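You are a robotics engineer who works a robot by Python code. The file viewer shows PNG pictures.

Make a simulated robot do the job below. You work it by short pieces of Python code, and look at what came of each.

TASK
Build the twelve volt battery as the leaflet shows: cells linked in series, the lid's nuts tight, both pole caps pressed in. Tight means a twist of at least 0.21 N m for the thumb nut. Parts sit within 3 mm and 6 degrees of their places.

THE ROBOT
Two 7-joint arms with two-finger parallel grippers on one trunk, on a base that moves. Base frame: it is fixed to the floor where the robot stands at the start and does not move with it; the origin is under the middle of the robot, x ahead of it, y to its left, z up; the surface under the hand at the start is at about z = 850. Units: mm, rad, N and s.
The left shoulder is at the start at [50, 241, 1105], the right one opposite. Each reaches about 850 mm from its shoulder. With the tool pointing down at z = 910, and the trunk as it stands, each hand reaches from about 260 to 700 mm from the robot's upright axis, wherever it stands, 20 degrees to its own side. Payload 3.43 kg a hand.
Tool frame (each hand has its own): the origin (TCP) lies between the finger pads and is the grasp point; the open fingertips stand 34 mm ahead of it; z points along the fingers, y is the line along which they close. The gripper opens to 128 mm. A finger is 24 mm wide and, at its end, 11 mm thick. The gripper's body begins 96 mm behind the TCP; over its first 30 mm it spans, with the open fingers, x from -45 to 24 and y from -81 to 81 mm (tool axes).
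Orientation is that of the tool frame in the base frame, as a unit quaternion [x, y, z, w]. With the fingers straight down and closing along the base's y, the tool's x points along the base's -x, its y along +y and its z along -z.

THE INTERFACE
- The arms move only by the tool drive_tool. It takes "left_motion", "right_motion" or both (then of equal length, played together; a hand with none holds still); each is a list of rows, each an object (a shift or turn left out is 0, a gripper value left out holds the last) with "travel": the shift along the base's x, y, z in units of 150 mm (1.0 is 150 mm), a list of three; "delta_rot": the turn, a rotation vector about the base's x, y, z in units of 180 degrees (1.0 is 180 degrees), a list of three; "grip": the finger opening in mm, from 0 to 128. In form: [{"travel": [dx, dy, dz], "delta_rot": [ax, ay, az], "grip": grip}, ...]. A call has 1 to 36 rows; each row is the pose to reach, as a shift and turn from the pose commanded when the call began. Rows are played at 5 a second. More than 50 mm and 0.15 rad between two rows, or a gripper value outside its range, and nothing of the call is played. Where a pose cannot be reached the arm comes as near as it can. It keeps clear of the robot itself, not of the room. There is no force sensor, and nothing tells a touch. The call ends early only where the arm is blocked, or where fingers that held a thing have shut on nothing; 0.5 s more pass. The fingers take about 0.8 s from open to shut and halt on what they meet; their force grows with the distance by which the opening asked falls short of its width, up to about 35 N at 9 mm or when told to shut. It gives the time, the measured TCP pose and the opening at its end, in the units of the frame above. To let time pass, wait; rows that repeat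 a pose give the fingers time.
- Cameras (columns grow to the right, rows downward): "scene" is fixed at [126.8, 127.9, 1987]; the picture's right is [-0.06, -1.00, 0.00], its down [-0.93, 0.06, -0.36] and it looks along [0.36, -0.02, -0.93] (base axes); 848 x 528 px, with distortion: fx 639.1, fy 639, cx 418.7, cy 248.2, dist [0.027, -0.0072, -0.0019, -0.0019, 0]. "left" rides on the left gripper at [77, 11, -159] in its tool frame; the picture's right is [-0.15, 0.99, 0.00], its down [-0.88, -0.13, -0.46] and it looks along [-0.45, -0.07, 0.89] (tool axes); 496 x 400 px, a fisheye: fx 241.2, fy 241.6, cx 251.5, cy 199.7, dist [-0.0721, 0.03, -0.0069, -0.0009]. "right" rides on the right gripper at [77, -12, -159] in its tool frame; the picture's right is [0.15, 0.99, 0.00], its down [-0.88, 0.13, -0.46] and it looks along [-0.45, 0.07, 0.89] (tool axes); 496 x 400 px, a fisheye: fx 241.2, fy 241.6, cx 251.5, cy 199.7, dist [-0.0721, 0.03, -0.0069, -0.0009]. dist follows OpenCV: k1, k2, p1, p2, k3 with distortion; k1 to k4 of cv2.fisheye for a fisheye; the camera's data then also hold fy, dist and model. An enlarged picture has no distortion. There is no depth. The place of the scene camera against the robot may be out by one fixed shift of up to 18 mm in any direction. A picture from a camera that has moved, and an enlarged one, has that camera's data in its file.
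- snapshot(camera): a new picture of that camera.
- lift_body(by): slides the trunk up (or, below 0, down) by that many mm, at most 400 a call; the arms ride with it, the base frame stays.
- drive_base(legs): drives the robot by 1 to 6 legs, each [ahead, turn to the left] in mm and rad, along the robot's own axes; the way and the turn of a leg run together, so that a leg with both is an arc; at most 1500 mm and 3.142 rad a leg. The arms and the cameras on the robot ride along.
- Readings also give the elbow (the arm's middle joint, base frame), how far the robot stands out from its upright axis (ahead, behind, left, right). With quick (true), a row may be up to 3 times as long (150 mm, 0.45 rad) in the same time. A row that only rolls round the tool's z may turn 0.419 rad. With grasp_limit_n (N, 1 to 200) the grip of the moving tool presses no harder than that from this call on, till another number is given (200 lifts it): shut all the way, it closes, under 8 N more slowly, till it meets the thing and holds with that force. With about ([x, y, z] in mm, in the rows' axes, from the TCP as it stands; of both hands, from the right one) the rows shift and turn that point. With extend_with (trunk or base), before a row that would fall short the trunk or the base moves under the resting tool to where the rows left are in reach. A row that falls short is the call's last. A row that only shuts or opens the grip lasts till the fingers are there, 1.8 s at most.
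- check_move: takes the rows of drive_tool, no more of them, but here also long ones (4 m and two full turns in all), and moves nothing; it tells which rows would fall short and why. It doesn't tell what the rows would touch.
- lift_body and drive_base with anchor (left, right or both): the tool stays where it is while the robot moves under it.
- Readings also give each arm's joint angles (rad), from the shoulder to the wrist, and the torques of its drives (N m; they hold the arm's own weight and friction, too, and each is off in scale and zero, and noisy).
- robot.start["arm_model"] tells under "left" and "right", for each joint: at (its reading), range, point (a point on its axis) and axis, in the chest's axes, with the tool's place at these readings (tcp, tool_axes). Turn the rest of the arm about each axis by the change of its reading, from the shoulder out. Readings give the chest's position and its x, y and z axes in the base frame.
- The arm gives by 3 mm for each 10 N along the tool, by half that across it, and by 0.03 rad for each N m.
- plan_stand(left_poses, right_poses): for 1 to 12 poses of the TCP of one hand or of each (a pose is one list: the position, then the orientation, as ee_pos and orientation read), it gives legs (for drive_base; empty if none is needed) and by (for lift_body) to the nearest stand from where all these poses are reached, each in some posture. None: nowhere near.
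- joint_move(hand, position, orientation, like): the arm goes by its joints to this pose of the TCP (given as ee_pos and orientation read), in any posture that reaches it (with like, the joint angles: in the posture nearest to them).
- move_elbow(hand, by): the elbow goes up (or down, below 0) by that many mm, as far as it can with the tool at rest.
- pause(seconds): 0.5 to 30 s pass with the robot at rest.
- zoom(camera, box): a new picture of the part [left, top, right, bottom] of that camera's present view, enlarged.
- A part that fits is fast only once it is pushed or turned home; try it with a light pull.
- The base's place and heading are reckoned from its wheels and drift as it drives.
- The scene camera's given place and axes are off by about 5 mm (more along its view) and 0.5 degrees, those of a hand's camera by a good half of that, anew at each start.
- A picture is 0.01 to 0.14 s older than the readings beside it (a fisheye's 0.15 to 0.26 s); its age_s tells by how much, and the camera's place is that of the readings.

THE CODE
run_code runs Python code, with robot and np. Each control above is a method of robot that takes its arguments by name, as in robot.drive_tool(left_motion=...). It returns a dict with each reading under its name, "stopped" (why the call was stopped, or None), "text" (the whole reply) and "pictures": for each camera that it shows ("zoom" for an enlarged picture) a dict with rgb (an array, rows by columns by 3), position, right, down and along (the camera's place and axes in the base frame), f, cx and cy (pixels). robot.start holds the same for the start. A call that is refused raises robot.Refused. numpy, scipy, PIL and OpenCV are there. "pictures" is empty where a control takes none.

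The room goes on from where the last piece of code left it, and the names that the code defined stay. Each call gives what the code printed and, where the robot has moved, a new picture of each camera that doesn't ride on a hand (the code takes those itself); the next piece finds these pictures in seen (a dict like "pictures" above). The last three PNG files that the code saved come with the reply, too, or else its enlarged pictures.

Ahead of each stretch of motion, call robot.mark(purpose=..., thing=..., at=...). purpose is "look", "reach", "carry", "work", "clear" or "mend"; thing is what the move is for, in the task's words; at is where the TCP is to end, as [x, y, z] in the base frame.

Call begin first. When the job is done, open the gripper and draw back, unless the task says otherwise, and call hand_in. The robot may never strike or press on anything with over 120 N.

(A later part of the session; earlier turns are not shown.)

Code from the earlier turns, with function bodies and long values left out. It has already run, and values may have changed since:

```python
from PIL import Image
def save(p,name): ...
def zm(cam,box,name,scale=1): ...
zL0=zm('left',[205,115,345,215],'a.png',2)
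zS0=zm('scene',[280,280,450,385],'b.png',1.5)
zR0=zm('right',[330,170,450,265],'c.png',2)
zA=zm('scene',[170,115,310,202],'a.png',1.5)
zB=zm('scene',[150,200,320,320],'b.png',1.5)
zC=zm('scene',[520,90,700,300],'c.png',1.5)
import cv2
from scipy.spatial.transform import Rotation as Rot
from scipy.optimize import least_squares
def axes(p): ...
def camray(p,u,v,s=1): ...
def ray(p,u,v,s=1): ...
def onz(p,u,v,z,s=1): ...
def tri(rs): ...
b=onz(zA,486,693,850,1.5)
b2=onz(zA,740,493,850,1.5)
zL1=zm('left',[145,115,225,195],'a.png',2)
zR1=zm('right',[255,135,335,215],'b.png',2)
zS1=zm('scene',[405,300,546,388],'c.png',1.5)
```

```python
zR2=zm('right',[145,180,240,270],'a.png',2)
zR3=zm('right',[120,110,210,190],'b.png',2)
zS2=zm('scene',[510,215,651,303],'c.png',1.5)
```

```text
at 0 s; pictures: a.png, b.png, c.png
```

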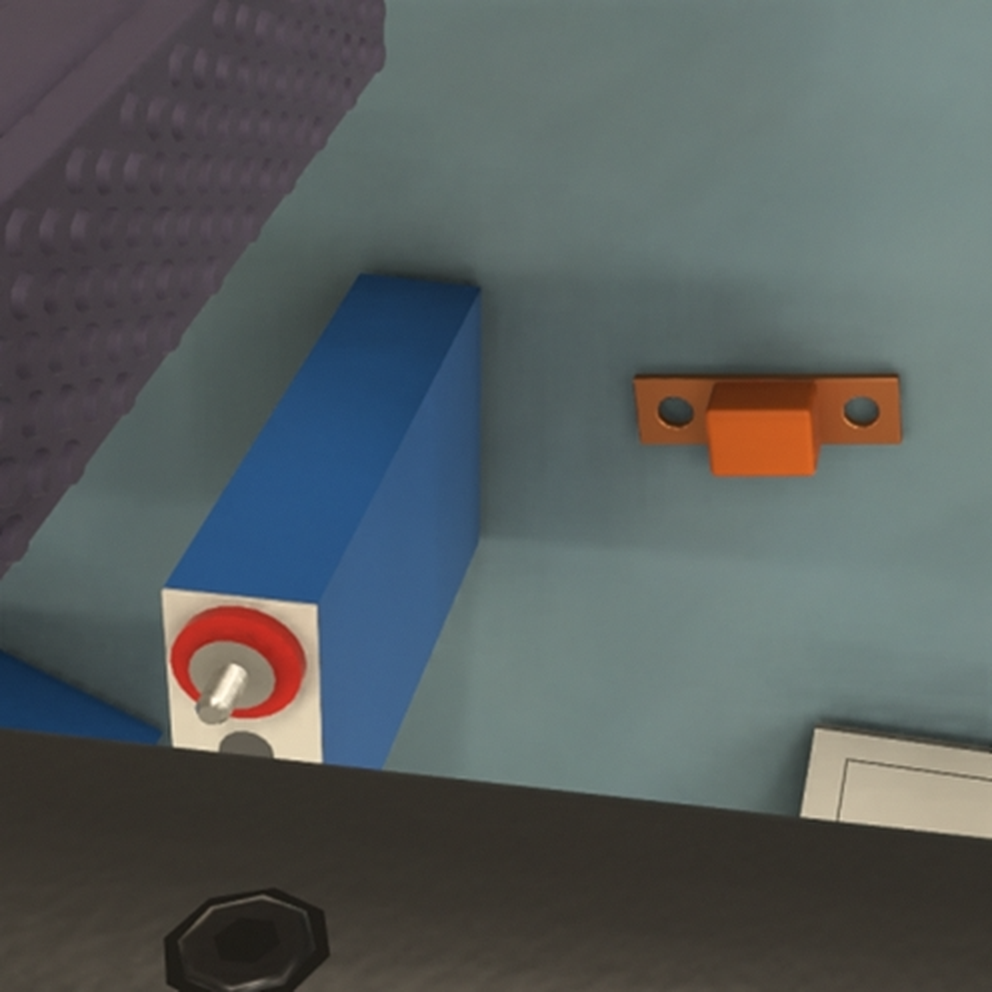

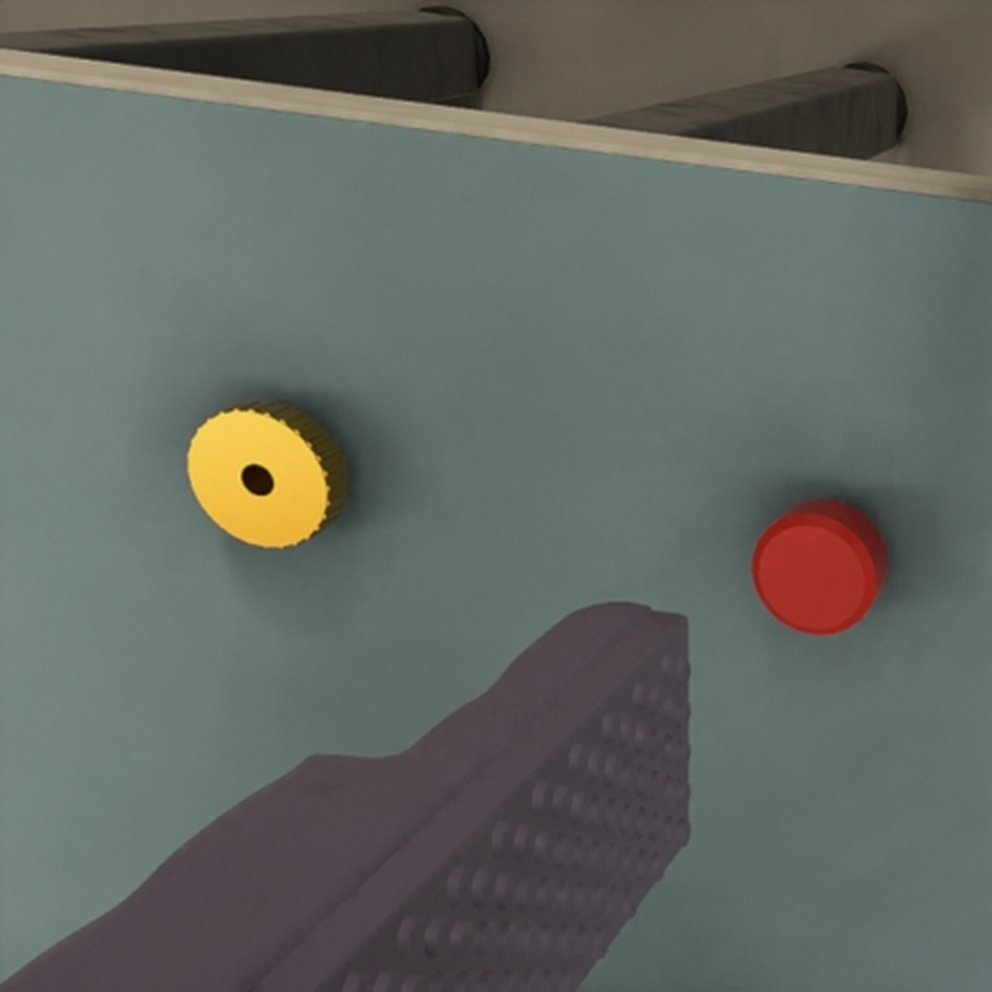

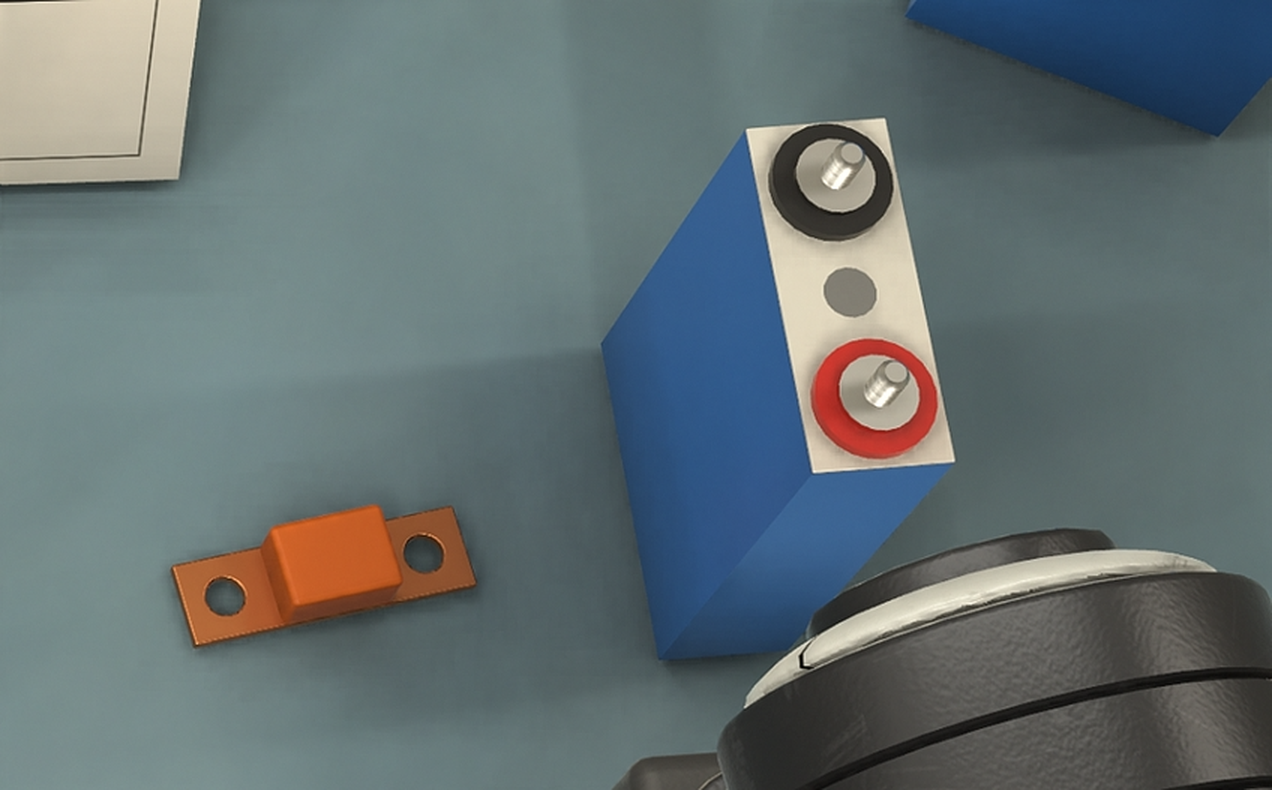

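```python
def zoomraw(cam,box):
    r=robot.zoom(camera=cam,box=[float(b) for b in box]); z=r['pictures']['zoom']; z['cam']=cam; return z
def mosaic(zs,name,s=2):
    ims=[Image.fromarray(z['rgb']) for z in zs]
    ims=[i.resize((int(i.width*s),int(i.height*s)),Image.LANCZOS) for i in ims]
    W=sum(i.width for i in ims); H=max(i.height for i in ims); o=Image.new('RGB',(W,H)); x=0
    for i in ims: o.paste(i,(x,0)); x+=i.width
    o.save(name)
for z in (zL0,zL1): z['cam']='left'
for z in (zR0,zR1,zR2,zR3): z['cam']='right'
for z in (zA,zB,zC,zS0,zS1,zS2): z['cam']='scene'
fL1=zoomraw('left',[125,165,205,245]); fL2=zoomraw('left',[310,140,390,220])
fR1=zoomraw('right',[115,145,195,225]); fR2=zoomraw('right',[305,165,385,245])
mosaic([fL1,fL2],'a.png',1.5); mosaic([fR1,fR2],'b.png',1.5)
print(robot.zoom(camera='left',box=[125,165,205,245]).keys())
```

```text
dict_keys(['stopped', 'text', '5.06 times; it has an f, cx and cy of its own', 'pictures'])
at 0 s; pictures: a.png, b.png
```

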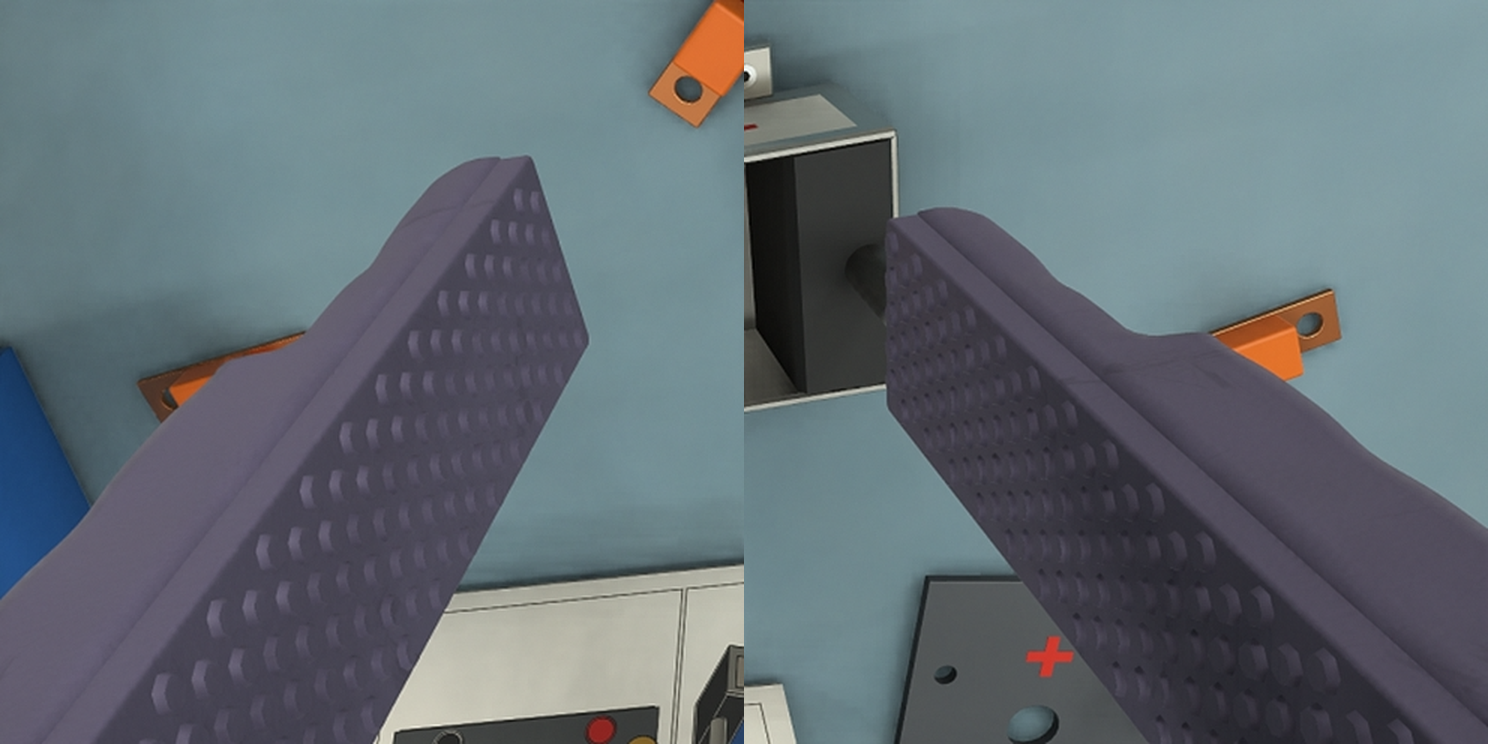

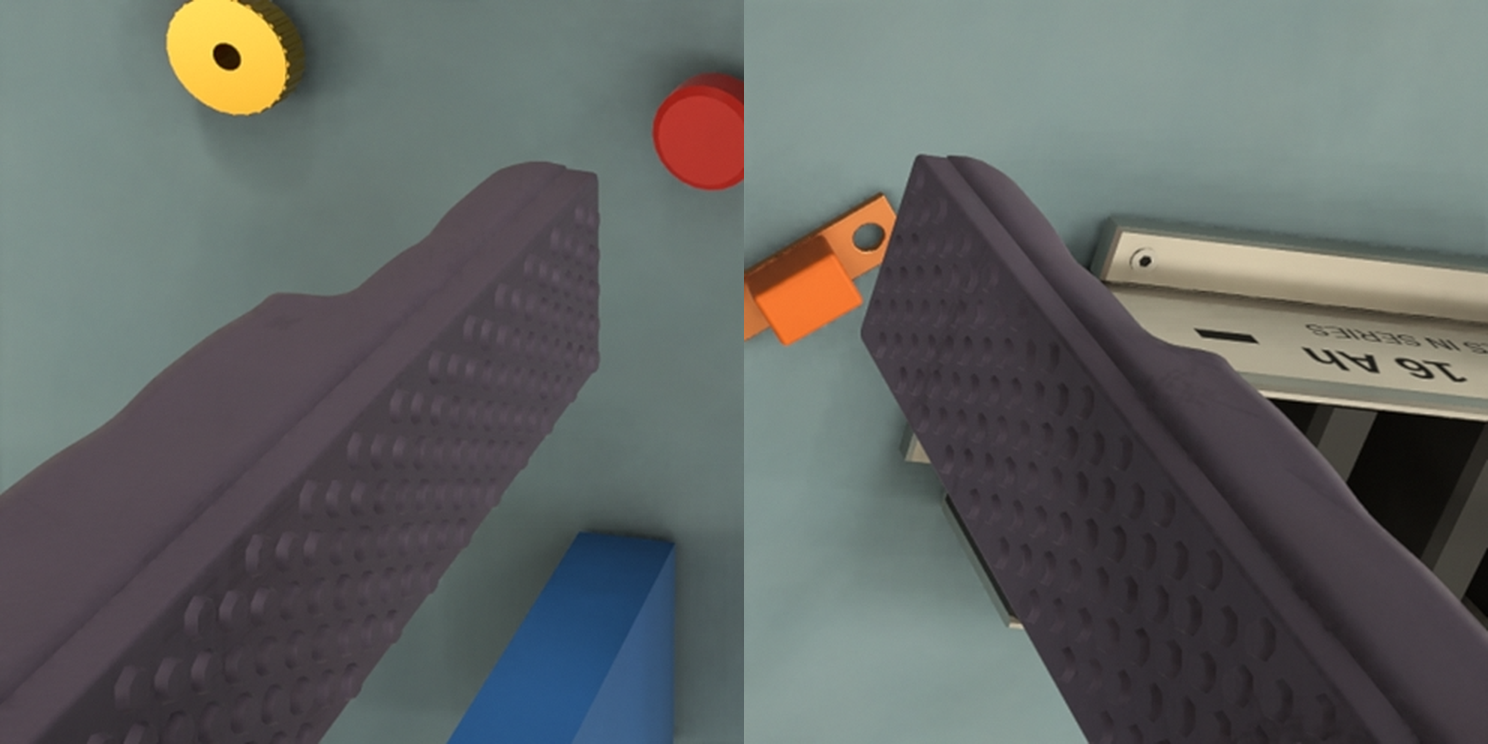

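```python
st=robot.start
def poseof(r,h): return np.array(r[h+'_ee_pos'],float), Rot.from_quat(r[h+'_orientation']).as_matrix()
CAMT={}
for h,z in (('left',zL0),('right',zR0)):
    p,R=poseof(st,h); CAMT[h]=(R.T@(z['position']-p), R.T@axes(z)); print(h,CAMT[h][0],np.round(CAMT[h][1].T,4).tolist())
fobs=[('left',fL1,531,155,1,-1),('left',fL1,589,341,-1,-1),('left',fL2,888-744,218,1,1),('left',fL2,887-744,406,-1,1),
('right',fR1,598,173,1,-1),('right',fR1,599,368,-1,-1),('right',fR2,917-744,153,1,1),('right',fR2,860-744,335,-1,1)]
for h,z,u,v,sx,sy in fobs:
    o=CAMT[h][0]; d=CAMT[h][1]@camray(z,u,v,1.5); print(h,o+d*(34-o[2])/d[2])
```

```text
left [  78.42   11.7  -158.54] [[-0.1464, 0.9892, 0.0027], [-0.8807, -0.129, -0.4558], [-0.4505, -0.0691, 0.8901]]
right [  78.1   -9.7 -159.1] [[0.1457, 0.9893, -0.0004], [-0.8803, 0.1295, -0.4564], [-0.4515, 0.0668, 0.8898]]
left [ 11.62 -63.88  34.  ]
left [-12.32 -63.87  34.  ]
left [12.81 67.93 34.  ]
left [-10.9   67.91  34.  ]
right [ 12.09 -64.79  34.  ]
right [-12.23 -64.69  34.  ]
right [12.11 67.73 34.  ]
right [-11.97  67.79  34.  ]
at 0 s; pictures: none, as the robot has not moved
```

```python
pL=robot.snapshot(camera='left')['pictures']['left']; pR=robot.snapshot(camera='right')['pictures']['right']; pS=st['pictures']['scene']
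pL['cam']='left';pR['cam']='right';pS['cam']='scene'
mosaic([pL],'a.png',2.5); mosaic([pR],'b.png',2.5)
z=zm('scene',[330,340,730,528],'c.png',1.5)
print('095',tri([ray(pL,123,33),ray(pR,392,42)]))
print('edge',[onz(pS,*q,850) for q in [(0,459),(250,437),(490,409),(710,388),(638,92),(33,138)]])
print('edge',[onz(pR,*q,850) for q in [(105,109),(300,118)]],[onz(pL,*q,850) for q in [(200,104),(400,83)]])
print('casters',tri([ray(pL,170,77),ray(pR,247,67)]),tri([ray(pL,233,63),ray(pR,317,78)]))
```

```text
095 (array([ 125.35,   27.54, 1075.07]), [2.13, 2.13])
edge [array([230.43, 821.27, 850.  ]), array([237.03, 408.74, 850.  ]), array([256.29,  -4.74, 850.  ]), array([ 267.68, -393.09,  850.  ]), array([ 882.69, -381.65,  850.  ]), array([849.64, 858.78, 850.  ])]
edge [array([ 269.75, -402.63,  850.  ]), array([255.4 ,  -4.49, 850.  ])] [array([267.27,  69.95, 850.  ]), array([249.01, 561.38, 850.  ])]
casters (array([ 139.22, -127.08,  431.36]), [2.08, 2.08]) (array([132.93, 129.56, 405.39]), [2.28, 2.28])
at 0 s; pictures: a.png, b.png, c.png
```

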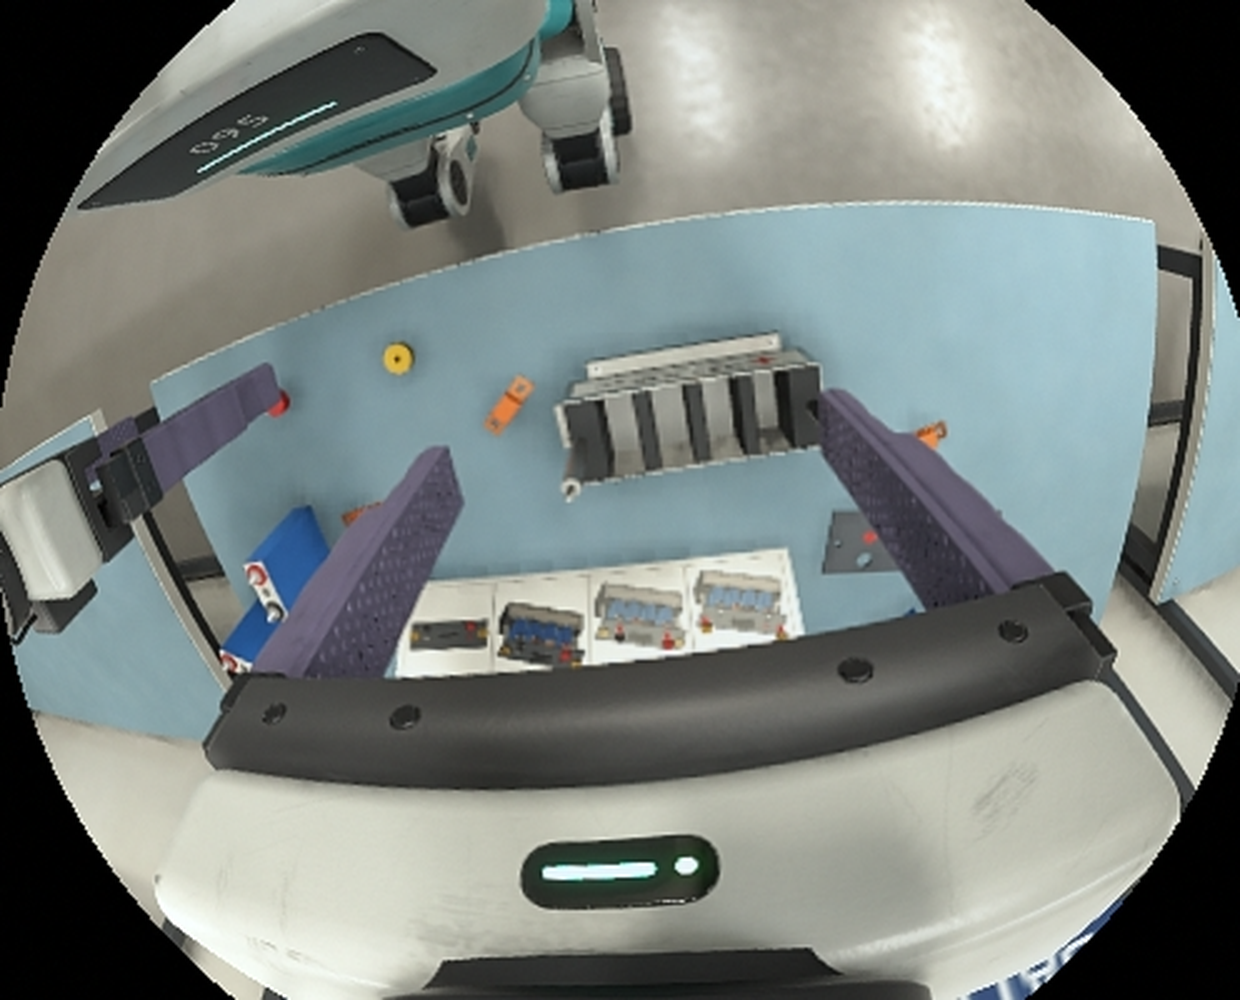

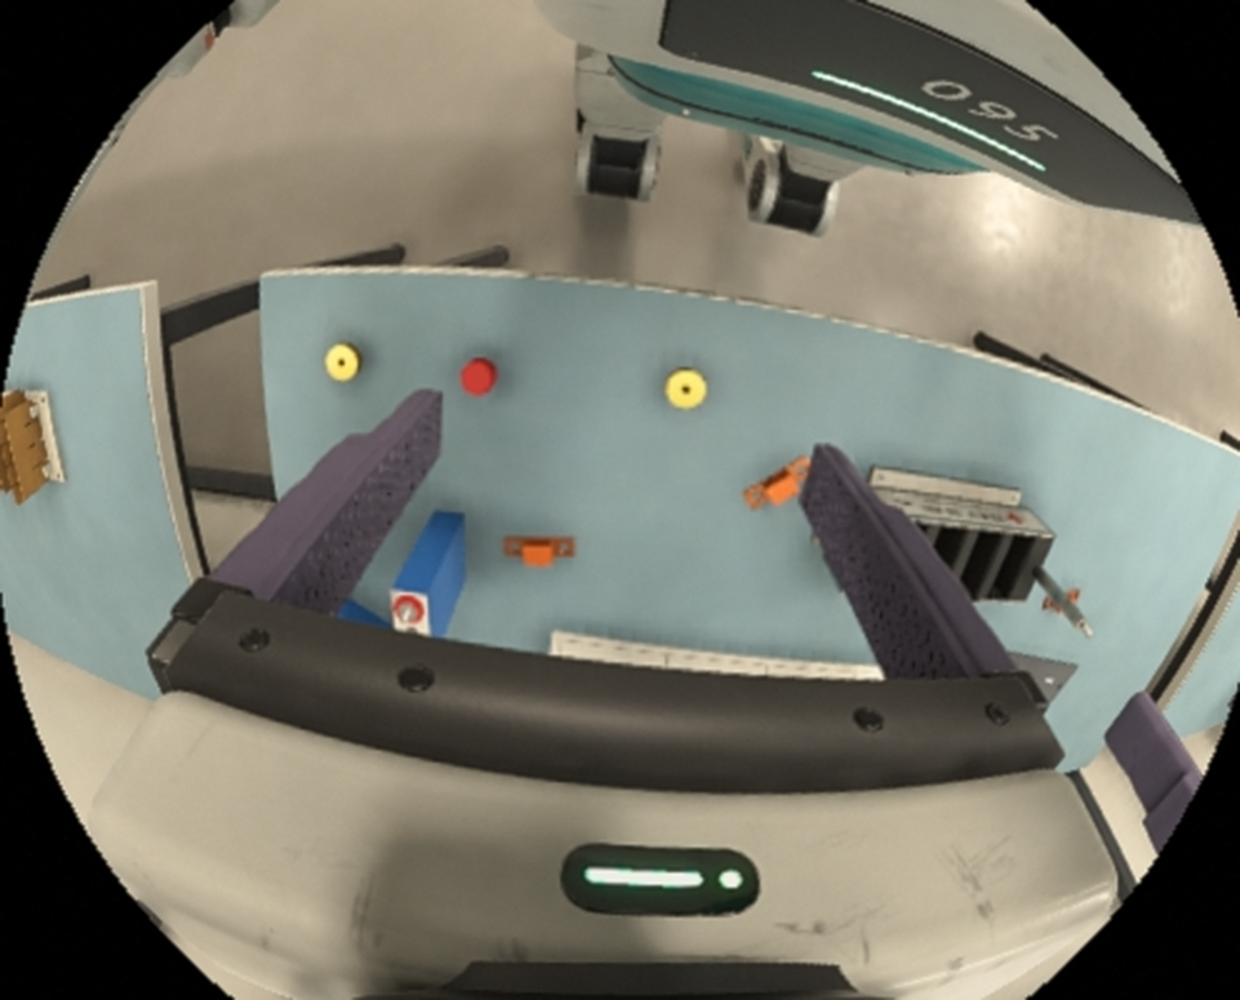

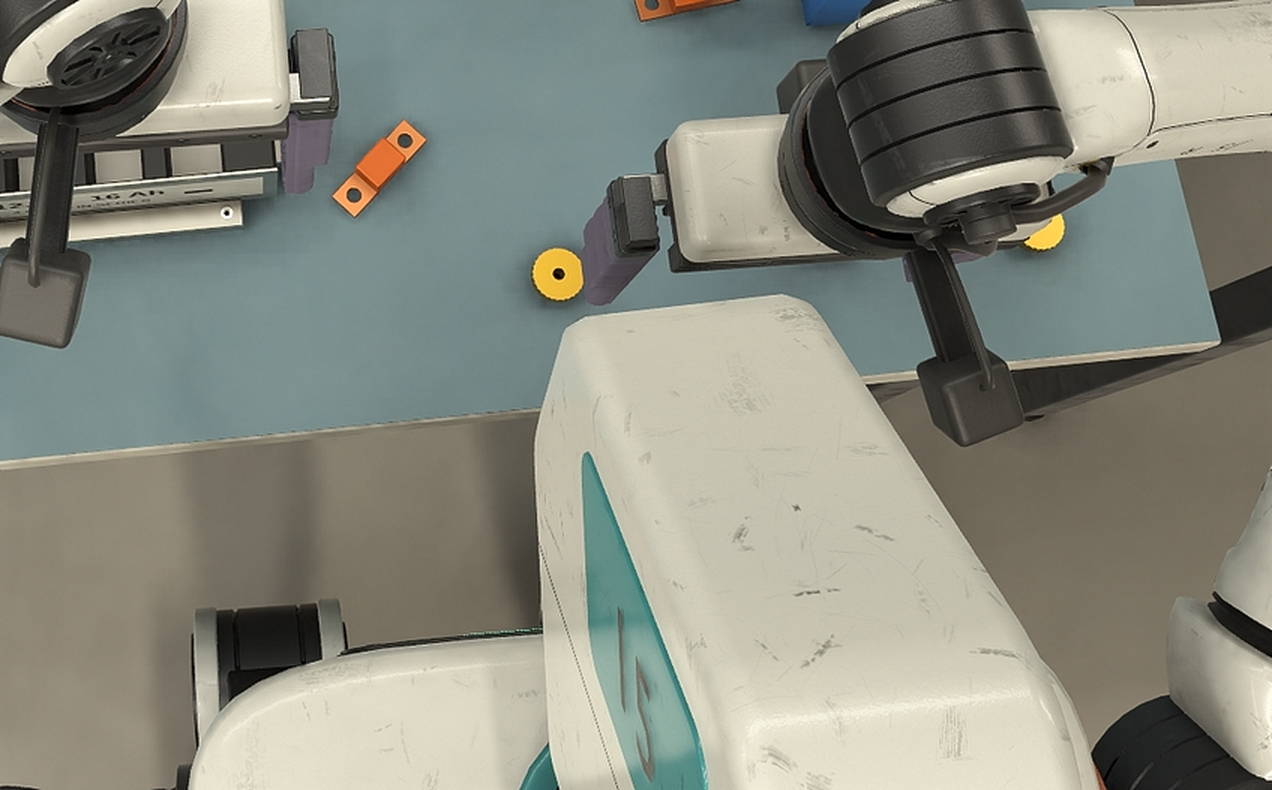

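```python
# ---- bundle adjustment
STOPS={}   # id -> (hand,p,R,stand)
for h in ('left','right'): STOPS[h+'0']=(h,*poseof(st,h),0)
for z in (zL0,zL1,fL1,fL2,pL): z['stop']='left0'
for z in (zR0,zR1,zR2,zR3,fR1,fR2,pR): z['stop']='right0'
OBS=[]
def ob(name,z,u,v,s,sig=1.0):
    OBS.append(dict(name=name,cam=z['cam'],stop=z.get('stop'),d=camray(z,u,v,s),sig=sig/s/z['f']))
for n,l in {'scr+':[(zL0,703,328,2),(zR0,489,367,2),(zS0,238,568,1.5)],'scr-':[(zL0,235,412,2),(zR0,125,327,2),(zS0,906,505,1.5)],
'nut1':[(zL1,225,393,2),(zR1,229.5,299,2),(zS1,903.5,595,1.5)],
'k2a':[(zL1,802,498,2),(zR1,795,603,2),(zS1,330,434,1.5)],'k2b':[(zL1,870,547,2),(zS1,266,376,1.5)],'k2c':[(zL1,716,755,2),(zR1,537,854,2),(zS1,468,161,1.5)],'k2d':[(zL1,650,709,2),(zR1,489,782,2),(zS1,532,218,1.5)],
'k3a':[(zR2,636,377,2),(zS2,476,584,1.5)],'k3b':[(zR2,899,377,2),(zS2,195,645,1.5)],'k3c':[(zR2,902,443,2),(zS2,172,566,1.5)],'k3d':[(zR2,640,443,2),(zS2,453,506,1.5)],
'Bt1':[(zR2,163,590,2),(zS2,955,461,1.5)],'Bt2':[(zR2,317,604,2),(zS2,813,472,1.5)],'Bb2':[(zR2,481,288,2),(zS2,659,659,1.5)],'Bb3':[(zR2,479,540,2),(zS2,601,344,1.5)],
'lid1':[(zL0,868,783,2),(zB,932,397,1.5)],'lid2':[(zL0,840,947,2),(zB,973,154,1.5)],'lidh+':[(zL0,884,869,2),(zB,910,270,1.5)],'lid4':[(zR0,770,797,2),(zB,154,332,1.5)],'lidh-':[(zR0,702,843,2),(zB,223,213,1.5)],
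'k1h':[(fL2,1309-744,324,1.5),(zB,489,683,1.5),(zR0,721,608,2)],
'cF+':[(zL0,839,379,2),(zR0,638,457,2),(zS0,75,493,1.5)],'cF-':[(zL0,144,499,2),(zS0,1025,405,1.5)]}.items():
    for q in l: ob(n,*q,sig=1.5)
FOBS=[(h,camray(z,u,v,1.5),sx,sy,127.8,2/1.5/z['f']) for h,z,u,v,sx,sy in fobs]
SAMEZ=[['k2a','k2b','k2c','k2d','k3a','k3b','k3c','k3d','k1h'],['lid1','lid2','lidh+','lid4','lidh-'],['scr+','scr-'],['cF+','cF-']]
SC0=(np.array(pS['position']),axes(pS))
CAL={}
def rv(x): return Rot.from_rotvec(x).as_matrix()
def camtool(h,C=None):
    C=C or CAL; c=C['cam'+h]; return CAMT[h][0]+c[:3], CAMT[h][1]@rv(c[3:]*1e-3)
def toolpose(stop,C=None):
    C=C or CAL; h,p,R,sd=STOPS[stop]; e=C.get('stop'+stop,np.zeros(6)); p=p+e[:3]; R=rv(e[3:]*1e-3)@R
    s=C.get('stand%d'%sd)
    if s is not None: Q=rv(s[3:]*1e-3); p=Q@(p-[0,0,1100])+[0,0,1100]+s[:3]; R=Q@R
    return p,R
def campose(cam,stop,C=None):
    C=C or CAL
    if cam=='scene': c=C['camscene']; return SC0[0]+c[:3],SC0[1]@rv(c[3:]*1e-3)
    p,R=toolpose(stop,C); o,M=camtool(cam,C); return p+R@o,R@M
REFSTAND=0; SIGSTOP=np.array([.3,.3,.3,1.5,1.5,1.5]); EXTRA=[]
def adjust(verbose=True):
    global CAL
    pri={'camscene':np.array([11,11,12,7,7,7.]),'camleft':np.array([2,2,2.5,4,4,4.]),'camright':np.array([2,2,2.5,4,4,4.]),'fing':np.array([1,1,1,.5,.3])}
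    for o in OBS:
        if o['stop']:
            pri['stop'+o['stop']]=SIGSTOP
            if STOPS[o['stop']][3]!=REFSTAND: pri['stand%d'%STOPS[o['stop']][3]]=np.array([8,8,1,1,1,20.])
    C={k:CAL.get(k,np.zeros(len(v))) for k,v in pri.items()}
    names=sorted(set(o['name'] for o in OBS))
    for n in names:
        if 'P'+n in CAL: C['P'+n]=CAL['P'+n]
        else:
            rs=[]
            for o in OBS:
                if o['name']==n: a,M=campose(o['cam'],o['stop'],C); rs.append((a,M@o['d']))
            C['P'+n]=tri(rs)[0] if len(rs)>1 else rs[0][0]+rs[0][1]*(900-rs[0][0][2])/rs[0][1][2]
    keys=list(C); sz=np.cumsum([0]+[len(C[k]) for k in keys])
    def un(x): return {k:x[sz[i]:sz[i+1]] for i,k in enumerate(keys)}
    def res(x):
        C=un(x); r=[]; cp={}
        for o in OBS:
            k=(o['cam'],o['stop'])
            if k not in cp: cp[k]=campose(*k,C)
            a,M=cp[k]; q=M.T@(C['P'+o['name']]-a); d=o['d']; r+=[(q[0]/q[2]-d[0]/d[2])/o['sig'],(q[1]/q[2]-d[1]/d[2])/o['sig']]
        f=C['fing']; ct={h:camtool(h,C) for h in CAMT}
        for h,d,sx,sy,w,sig in FOBS:
            a,M=ct[h]; q=M.T@(np.array([sx*(12+f[3])+f[4],sy*(w/2+f[0 if sy<0 else 1]),34+f[2]])-a); r+=[(q[0]/q[2]-d[0]/d[2])/sig,(q[1]/q[2]-d[1]/d[2])/sig]
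        for g in SAMEZ:
            zz=np.array([C['P'+n][2] for n in g if 'P'+n in C]); r+=list((zz-zz.mean())/0.15)
        for fn in EXTRA: r+=list(fn(C))
        for k,v in pri.items(): r+=list(C[k]/v)
        return np.array(r)
    s=least_squares(res,np.concatenate([C[k] for k in keys]),loss='soft_l1',f_scale=2); CAL=un(s.x)
    sd=un(np.sqrt(np.diag(np.linalg.pinv(s.jac.T@s.jac))))
    if verbose:
        print('cost',s.cost,len(s.fun),len(s.x))
        for k in keys:
            if verbose==True or not k.startswith('P') or k[1:] in verbose: print(k,CAL[k],'+-',sd[k])
        for i,o in enumerate(OBS):
            if np.abs(s.fun[2*i:2*i+2]).max()>2.5: print('big',o['name'],o['cam'],o['stop'],s.fun[2*i:2*i+2])
        print('fing res',s.fun[2*len(OBS):2*len(OBS)+2*len(FOBS)])
adjust()
def cray(z,u,v,s=1):
    a,M=campose(z['cam'],z.get('stop')); return a,M@camray(z,u,v,s)
def cz(z,u,v,h,s=1):
    o,d=cray(z,u,v,s); return o+d*(h-o[2])/d[2]
```

```text
cost 15.25836234049975 177 104
camscene [ 8.48  4.62 -0.94  0.9   8.85  4.35] +- [4.5  2.98 3.1  4.15 2.65 1.7 ]
camleft [-1.1  -1.8   0.98  1.29 -0.48  7.77] +- [0.82 0.98 1.52 2.6  2.71 1.5 ]
camright [-0.83 -0.55  2.33 -1.02 -1.74  0.51] +- [0.82 0.88 1.53 2.75 2.01 1.4 ]
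fing [ 0.95  1.87 -0.51 -0.12  0.05] +- [0.9  1.04 0.99 0.13 0.3 ]
stopleft0 [-0.05  0.    0.02  0.16  0.31 -0.  ] +- [0.29 0.3  0.29 1.42 1.43 1.33]
stopright0 [ 0.05 -0.   -0.02 -0.17 -0.21 -0.  ] +- [0.29 0.3  0.29 1.4  1.44 1.33]
PBb2 [ 470.13 -205.86  850.74] +- [1.67 1.3  2.94]
PBb3 [ 540.56 -205.33  849.82] +- [1.85 1.31 2.81]
PBt1 [ 469.69 -232.29  970.02] +- [1.51 1.21 2.18]
PBt2 [ 469.78 -205.65  968.82] +- [1.49 1.14 2.17]
PcF+ [387.22 326.75 907.82] +- [1.25 1.71 2.2 ]
PcF- [392.22 109.53 907.82] +- [1.18 1.17 2.21]
Pk1h [487.82 477.06 851.48] +- [1.69 2.47 2.26]
Pk2a [376.23  66.55 851.45] +- [1.17 1.12 2.25]
Pk2b [388.87  78.55 851.48] +- [1.21 1.15 2.26]
Pk2c [430.28  33.96 851.52] +- [1.29 1.1  2.26]
Pk2d [417.45  22.11 851.5 ] +- [1.25 1.08 2.26]
Pk3a [ 488.52 -170.05  851.47] +- [1.53 1.16 2.26]
Pk3b [ 479.51 -109.85  851.47] +- [1.47 1.08 2.26]
Pk3c [ 497.12 -107.35  851.48] +- [1.53 1.09 2.26]
Pk3d [ 506.12 -168.03  851.48] +- [1.58 1.17 2.26]
Plid1 [564.62 354.61 851.1 ] +- [1.98 2.05 2.83]
Plid2 [639.83 343.28 851.11] +- [2.32 2.06 2.83]
Plid4 [600.22 577.46 851.09] +- [2.27 3.05 2.82]
Plidh+ [604.54 361.15 851.11] +- [2.16 2.1  2.83]
Plidh- [636.3  560.33 851.12] +- [2.42 3.   2.82]
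Pnut1 [333.77 -41.92 864.52] +- [1.12 0.99 2.38]
Pscr+ [378.15 297.34 856.87] +- [1.29 1.67 2.3 ]
Pscr- [382.14 138.36 856.87] +- [1.23 1.26 2.3 ]
fing res [-0.23 -0.4   0.44 -0.25 -0.57  0.09  0.31  0.81  0.1   0.41 -0.17 -0.58  0.12  0.   -0.06  0.04]
at 0 s; pictures: none, as the robot has not moved
```

```python
def az(v): return np.degrees(np.arctan2(v[1],v[0]))
def cellpose(z,blk,red,s,h=969):
    B=[cz(z,*q,h,s) for q in blk]; Rr=[cz(z,*q,h,s) for q in red]; b=np.mean(B,0); r=np.mean(Rr,0)
    return (b+r)/2, round(az(r-b),2), round(np.linalg.norm(r-b),1), round(np.linalg.norm(B[0]-B[1]),1), round(np.linalg.norm(Rr[0]-Rr[1]),1)
print('A',cellpose(zA,[(236,344),(319,430)],[(517,131),(601,215)],1.5))
print('B',cellpose(zS2,[(747,129),(884,118)],[(813,472),(955,461)],1.5))
print('C',cellpose(zC,[(728,328),(712,374)],[(872,381),(857,428)],1.5))
print('D',cellpose(zC,[(704,33),(732,75)],[(582,82),(609,125)],1.5))
print('blackcap',cz(zA,908,405,865,1.5),cz(zA,848,415,865,1.5),cz(zA,968,410,865,1.5),'bottom',cz(zA,918,493,849,1.5))
print('redcap',cz(zR3,811,578,865,2),'nut2',cz(zR3,257,480,864.5,2))
print('front slot corners',[cz(zL0,*q,907,2) for q in [(232,493),(345,473),(374,468),(476,450),(507,445),(608,427),(643,421),(743,403)]])
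print('back slot corners',[cz(zL0,*q,907,2) for q in [(273,693),(367,680),(402,675),(496,659),(531,654),(626,638),(661,632),(759,615)]])
print('back wall',cz(zL0,205,708,907.8,2),cz(zL0,828,605,907.8,2))
print('leaflet',[cz(pS,*q,849) for q in [(530,235),(380,240)]],[ (cz(pS,286,94,h),cz(pS,547,87,h)) for h in (1000,1030,1060)])
for h in (985,990,995,1000,1005,1010): print(h,cz(zL0,171,721,h,2),cz(zL0,166,750,h,2),cz(zR0,761,686,h,2),cz(zR0,808,721,h,2))
AM=st['arm_model']
def fk(h,q):
    m=AM[h]; R=np.eye(3); t=np.zeros(3); pts=[]
    for i in range(7):
        p=np.array(m['point'][i]); a=np.array(m['axis'][i]); pts.append(R@p+t)
        Q=rv(a/np.linalg.norm(a)*(q[i]-m['at'][i])); t=R@(p-Q@p)+t; R=R@Q
    return R@np.array(m['tcp'])+t, R@np.array(m['tool_axes']).T, pts
for j4 in (0.035,0.2,0.4,0.6,2.513):
    q=np.array(AM['left']['at']); q[3]=j4; P=fk('left',q)[2]; print(j4,np.linalg.norm(P[5]-P[1]))
```

```text
A (array([748.95, 447.81, 969.  ]), np.float64(-50.01), np.float64(70.3), np.float64(26.8), np.float64(27.0))
B (array([ 505.03, -218.79,  969.  ]), np.float64(-179.43), np.float64(70.3), np.float64(26.8), np.float64(27.1))
C (array([ 606.48, -320.86,  969.  ]), np.float64(-117.38), np.float64(70.1), np.float64(26.4), np.float64(26.5))
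D (array([ 773.26, -287.36,  969.  ]), np.float64(110.2), np.float64(70.1), np.float64(26.8), np.float64(26.8))
blackcap [772.96 372.7  865.  ] [771.38 385.69 865.  ] [770.84 359.67 865.  ] bottom [759.96 373.7  849.  ]
redcap [ 346.41 -197.51  865.  ] nut2 [ 342.38 -312.56  864.5 ]
front slot corners [array([394.75, 137.18, 907.  ]), array([393.8 , 173.48, 907.  ]), array([393.6 , 182.71, 907.  ]), array([392.77, 215.  , 907.  ]), array([392.67, 224.73, 907.  ]), array([391.8 , 256.27, 907.  ]), array([391.58, 267.11, 907.  ]), array([390.68, 297.9 , 907.  ])]
back slot corners [array([465.49, 138.39, 907.  ]), array([465.6 , 170.36, 907.  ]), array([465.58, 182.21, 907.  ]), array([464.6 , 213.93, 907.  ]), array([464.58, 225.62, 907.  ]), array([463.66, 257.24, 907.  ]), array([463.28, 268.81, 907.  ]), array([462.17, 300.97, 907.  ])]
back wall [467.11 114.83 907.8 ] [461.74 323.17 907.8 ]
leaflet [array([ 584.31, -122.24,  849.  ]), array([593.97, 166.13, 849.  ])] [(array([ 829.12,  316.73, 1000.  ]), array([ 812.73, -158.36, 1000.  ])), (array([ 808.01,  311.12, 1030.  ]), array([ 792.12, -149.51, 1030.  ])), (array([ 786.9 ,  305.52, 1060.  ]), array([ 771.51, -140.66, 1060.  ]))]
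985 [434.37 116.35 985.  ] [443.22 113.12 985.  ] [432.19 332.96 985.  ] [444.76 359.11 985.  ]
990 [432.06 117.25 990.  ] [440.79 114.06 990.  ] [428.57 325.77 990.  ] [440.93 351.48 990.  ]
995 [429.74 118.15 995.  ] [438.36 115.   995.  ] [424.96 318.57 995.  ] [437.11 343.86 995.  ]
1000 [ 427.42  119.04 1000.  ] [ 435.93  115.94 1000.  ] [ 421.34  311.38 1000.  ] [ 433.28  336.23 1000.  ]
1005 [ 425.11  119.94 1005.  ] [ 433.5   116.87 1005.  ] [ 417.72  304.18 1005.  ] [ 429.46  328.6  1005.  ]
1010 [ 422.79  120.84 1010.  ] [ 431.07  117.81 1010.  ] [ 414.11  296.99 1010.  ] [ 425.63  320.98 1010.  ]
0.035 610.6255025695973
0.2 610.957208382988
0.4 605.7909051346518
0.6 594.5734399984726
2.513 226.73316912460834
at 0 s; pictures: none, as the robot has not moved
```

```python
robot.mark(purpose='reach',thing='cells (stand within reach of them)',at=[386,-92,1130])
r=robot.lift_body(by=110,anchor='both'); print(r['text'])
if not r['stopped']:
    r=robot.drive_base(legs=[[95,0]]); print(r['text'])
LAST=r
```

```text
clock: 2.2
left_ee_pos: [328.2, 178.0, 1219.5]
left_orientation: [0.0, 1.0, 0.0, -0.001]
left_gripper_width: 127.9
left_joint angles: [2.402, 0.777, -1.707, 1.951, 2.29, -1.768, 1.206]
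left_joint torques: [8.76, -3.42, 6.15, -4.75, 0.31, -0.13, -0.12]
left_elbow: [208.9, 445.1, 1381.1]
right_ee_pos: [290.0, -90.1, 1130.9]
right_orientation: [0.0, 1.0, 0.0, 0.0]
right_gripper_width: 127.7
right_joint angles: [1.775, 0.513, -1.201, 2.162, -1.145, 1.847, -1.398]
right_joint torques: [10.89, 0.03, 5.82, -2.24, 0.19, 0.14, 0.01]
right_elbow: [321.5, -377.1, 1275.8]
trunk travel left (down, up): [-386.0, 15.0]
robot x, y, heading: [-0.4, 4.9, -0.0]
stands out: [386.0, 280.0, 506.0, 443.0]
chest position: [0.6, 0.1, 1212.5]
chest axes: [[1.0, 0.0, -0.0001], [0.0, 1.0, 0.0], [0.0001, 0.0, 1.0]]
clock: 3.6
left_ee_pos: [424.6, 176.8, 1220.2]
left_orientation: [0.0, 1.0, 0.0, -0.001]
left_gripper_width: 127.9
left_joint angles: [2.402, 0.777, -1.707, 1.95, 2.292, -1.768, 1.206]
left_joint torques: [8.33, -2.78, 5.81, -4.91, 0.26, -0.11, -0.13]
left_elbow: [307.8, 445.3, 1385.1]
right_ee_pos: [387.6, -92.0, 1131.1]
right_orientation: [0.0, 1.0, 0.0, 0.0]
right_gripper_width: 127.7
right_joint angles: [1.777, 0.513, -1.199, 2.162, -1.145, 1.847, -1.398]
right_joint torques: [10.94, 0.66, 5.53, -2.22, 0.12, 0.04, 0.02]
right_elbow: [417.0, -373.1, 1275.5]
trunk travel left (down, up): [-384.0, 17.0]
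robot x, y, heading: [95.9, -1.5, 0.006]
stands out: [387.0, 280.0, 506.0, 442.0]
chest position: [97.6, -0.6, 1211.9]
chest axes: [[1.0, 0.0, -0.0007], [0.0, 1.0, 0.0], [0.0007, 0.0, 1.0]]
at 4 s; pictures: scene
```

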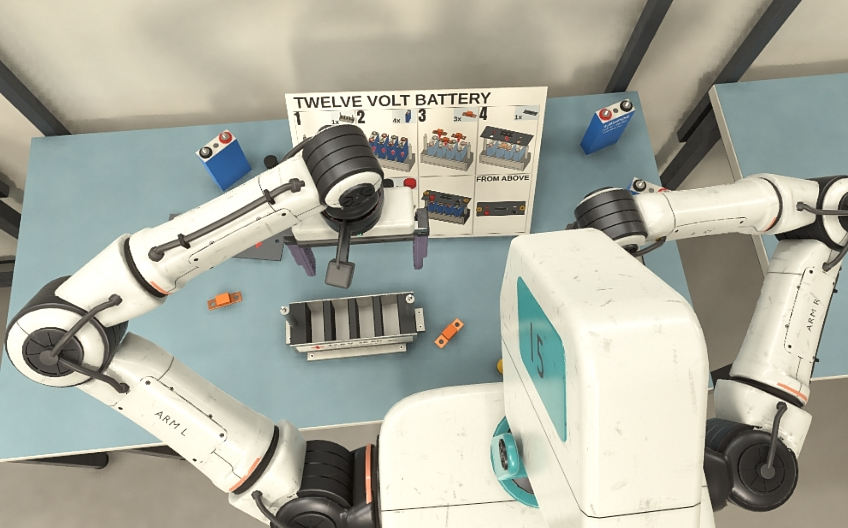

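```python
pL1=robot.snapshot(camera='left')['pictures']['left']; pR1=robot.snapshot(camera='right')['pictures']['right']
for h,z in (('left',pL1),('right',pR1)):
    p,R=poseof(LAST,h); print(h,z['position'],R.T@(z['position']-p), Rot.from_matrix(CAMT[h][1].T@R.T@axes(z)).as_rotvec()*1e3, LAST[h+'_orientation'])
zS3=zoomraw('scene',[278,280,430,374]); mosaic([zS3],'a.png',2)
mosaic([pL1,pR1],'b.png',1.5)
```

```text
left [ 347.9  188.  1378. ] [  77.02   11.2  -157.65] [0.58 1.72 0.44] [0.0, 1.0, 0.0, -0.001]
right [ 308.5 -100.5 1289.6] [  79.1   -8.5 -158.5] [1.05 0.09 0.53] [0.0, 1.0, 0.0, 0.0]
at 4 s; pictures: a.png, b.png
```

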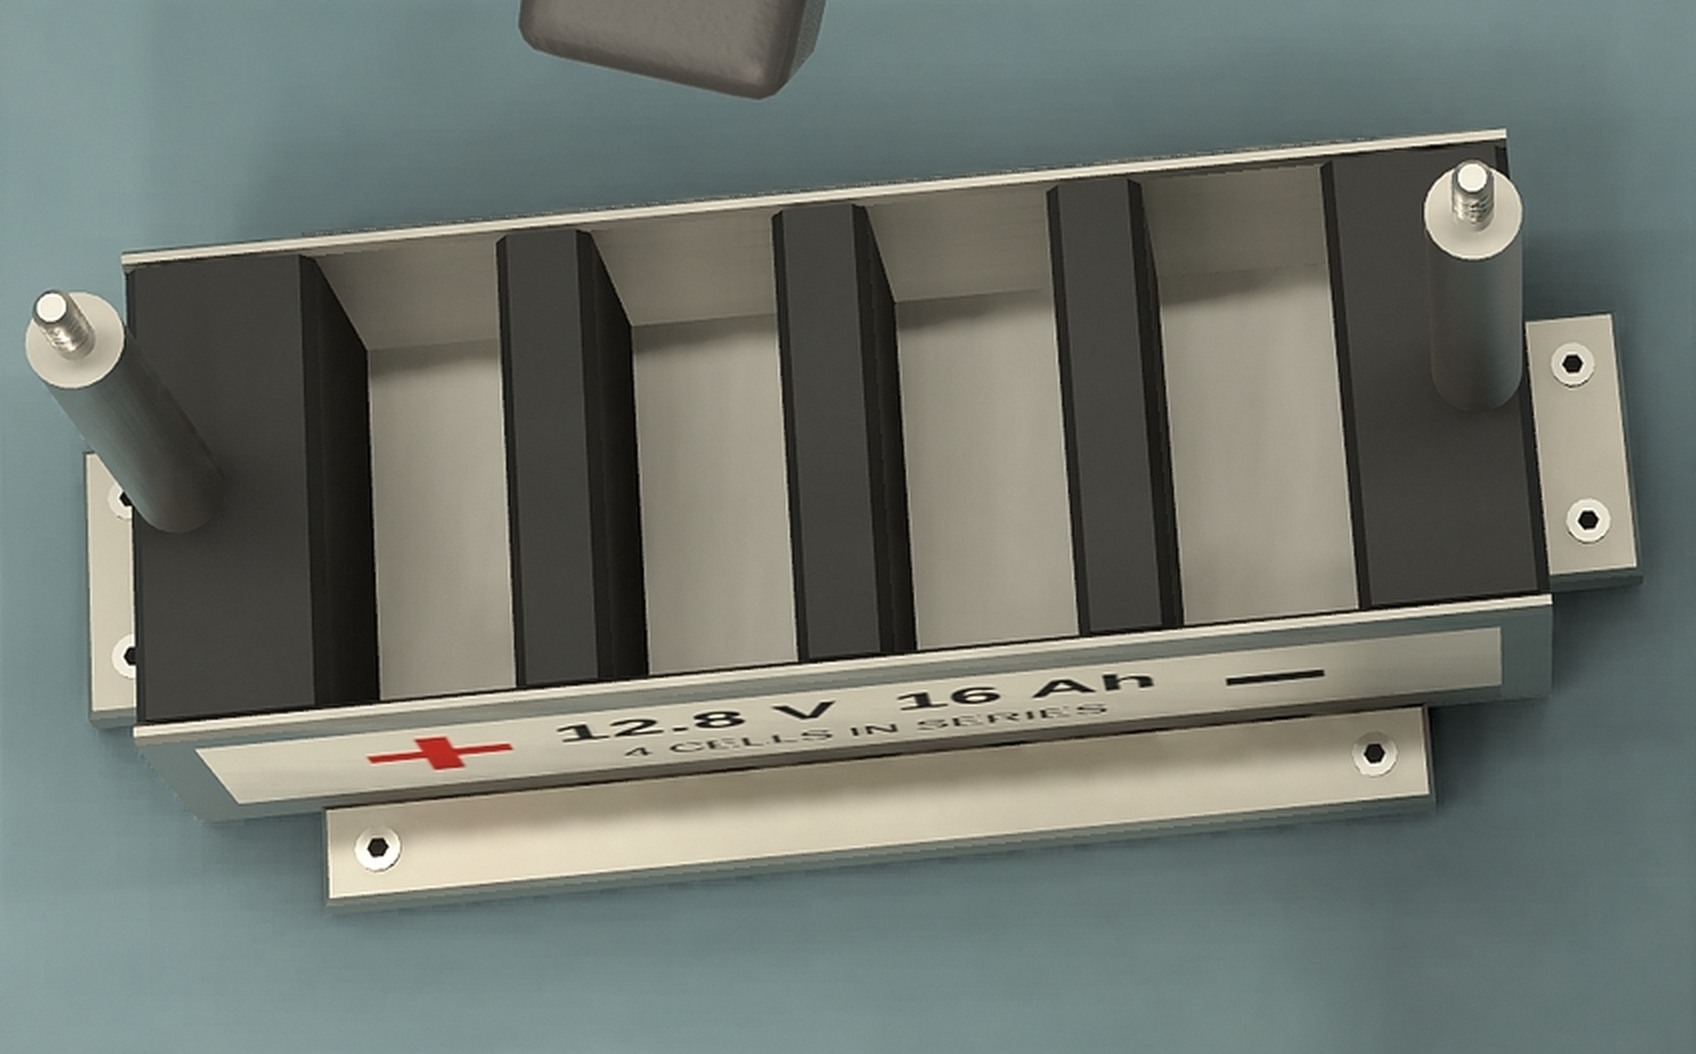

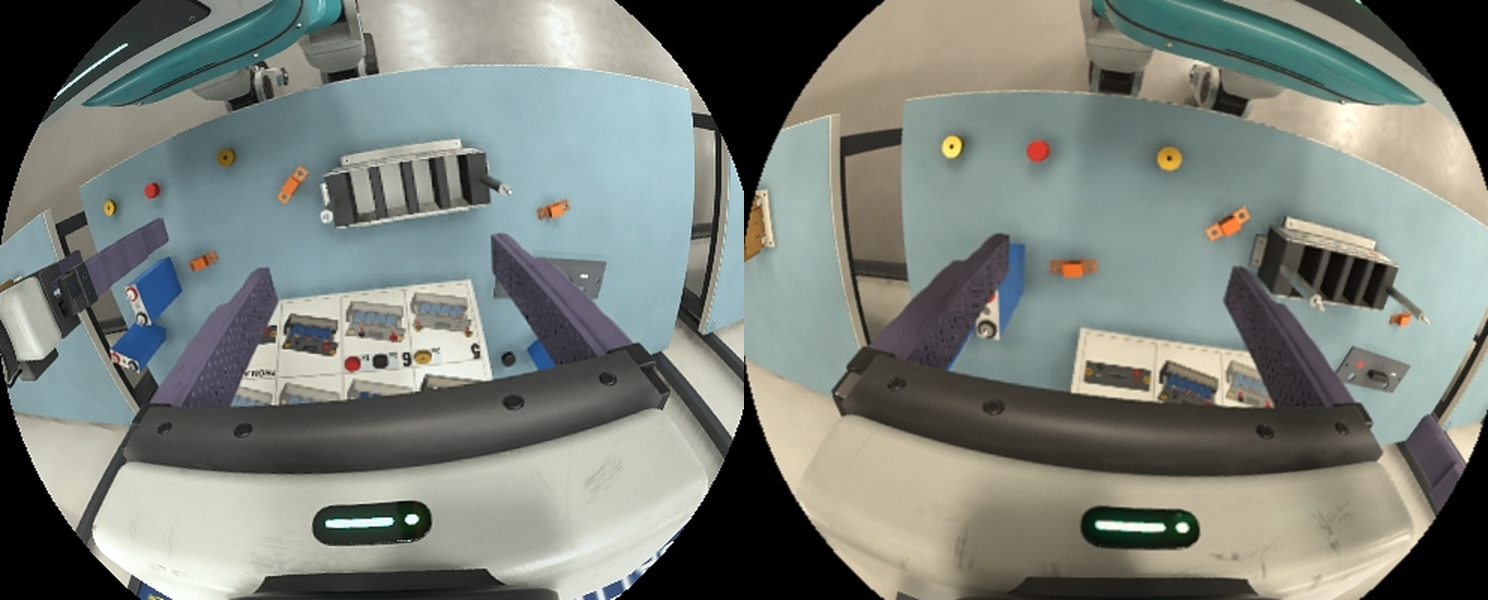

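```python
PAIRS={'left':[(poseof(st,'left'),zL0)],'right':[(poseof(st,'right'),zR0)]}
STOPCAM={'left0':('left',zL0['position'],axes(zL0),0),'right0':('right',zR0['position'],axes(zR0),0)}
NSTOP=0; STAND=1; CUR={}
def refresh():
    for h in PAIRS:
        Rm=Rot.from_matrix([R.T@axes(z) for (p,R),z in PAIRS[h]]).mean().as_matrix()
        o=np.mean([Rm@axes(z).T@(z['position']-p) for (p,R),z in PAIRS[h]],0); CAMT[h]=(o,Rm)
    for k in STOPCAM: setstop(k)
def setstop(k):
    h,c,M,sd=STOPCAM[k]; R=M@CAMT[h][1].T; STOPS[k]=(h,c-R@CAMT[h][0],R,sd)
def newstop(h,r=None):
    global NSTOP
    r=r or LAST; NSTOP+=1; k=h+str(NSTOP)
    z=robot.snapshot(camera=h)['pictures'][h]; z['cam']=h; z['stop']=k
    PAIRS[h].append((poseof(r,h),{q:z[q] for q in ('position','right','down','along')})); STOPCAM[k]=(h,z['position'],axes(z),STAND); setstop(k); CUR[h]=k
    return z
def zoomraw(cam,box):
    r=robot.zoom(camera=cam,box=[float(b) for b in box]); z=r['pictures']['zoom']; z['cam']=cam; z['stop']=CUR.get(cam); return z
def proj(z,P,s=1):
    a,M=campose(z['cam'],z.get('stop')); q=(np.atleast_2d(np.array(P,float))-a)@M
    K=np.array([[z['f'],0,z['cx']],[0,z.get('fy',z['f']),z['cy']],[0,0,1.]])
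    if z.get('model')=='fisheye': uv=cv2.fisheye.projectPoints(q[None],np.zeros(3),np.zeros(3),K,np.array(z['dist']))[0].reshape(-1,2)
    else: uv=cv2.projectPoints(q,np.zeros(3),np.zeros(3),K,np.array(z['dist']) if z.get('model') else None)[0].reshape(-1,2)
    return np.squeeze((uv+0.5)*s-0.5)
def zoomat(cam,P,half=None):
    z=dict(pS if cam=='scene' else pL); z['cam']=cam; z['stop']=CUR.get(cam); u,v=proj(z,P)
    W,H=(848,528) if cam=='scene' else (496,400)
    hw=half or (70 if cam=='scene' else 40); hh=hw*(528/848 if cam=='scene' else 1)
    u=np.clip(u,hw,W-hw); v=np.clip(v,hh,H-hh)
    return zoomraw(cam,[round(u-hw),round(v-hh),round(u+hw),round(v+hh)])
pL1=newstop('left'); pR1=newstop('right'); refresh()
a1=zoomat('left',[415,125,920]); a2=zoomat('left',[415,315,940]); mosaic([a1,a2],'a.png',2)
b1=zoomat('right',[415,118,930]); b2=zoomat('right',[425,318,960],36); mosaic([b1,b2],'b.png',2)
c1=zoomat('left',[500,-200,920]); c2=zoomat('right',[500,-175,890],45); mosaic([c1,c2],'c.png',2)
```

```text
at 4 s; pictures: a.png, b.png, c.png
```

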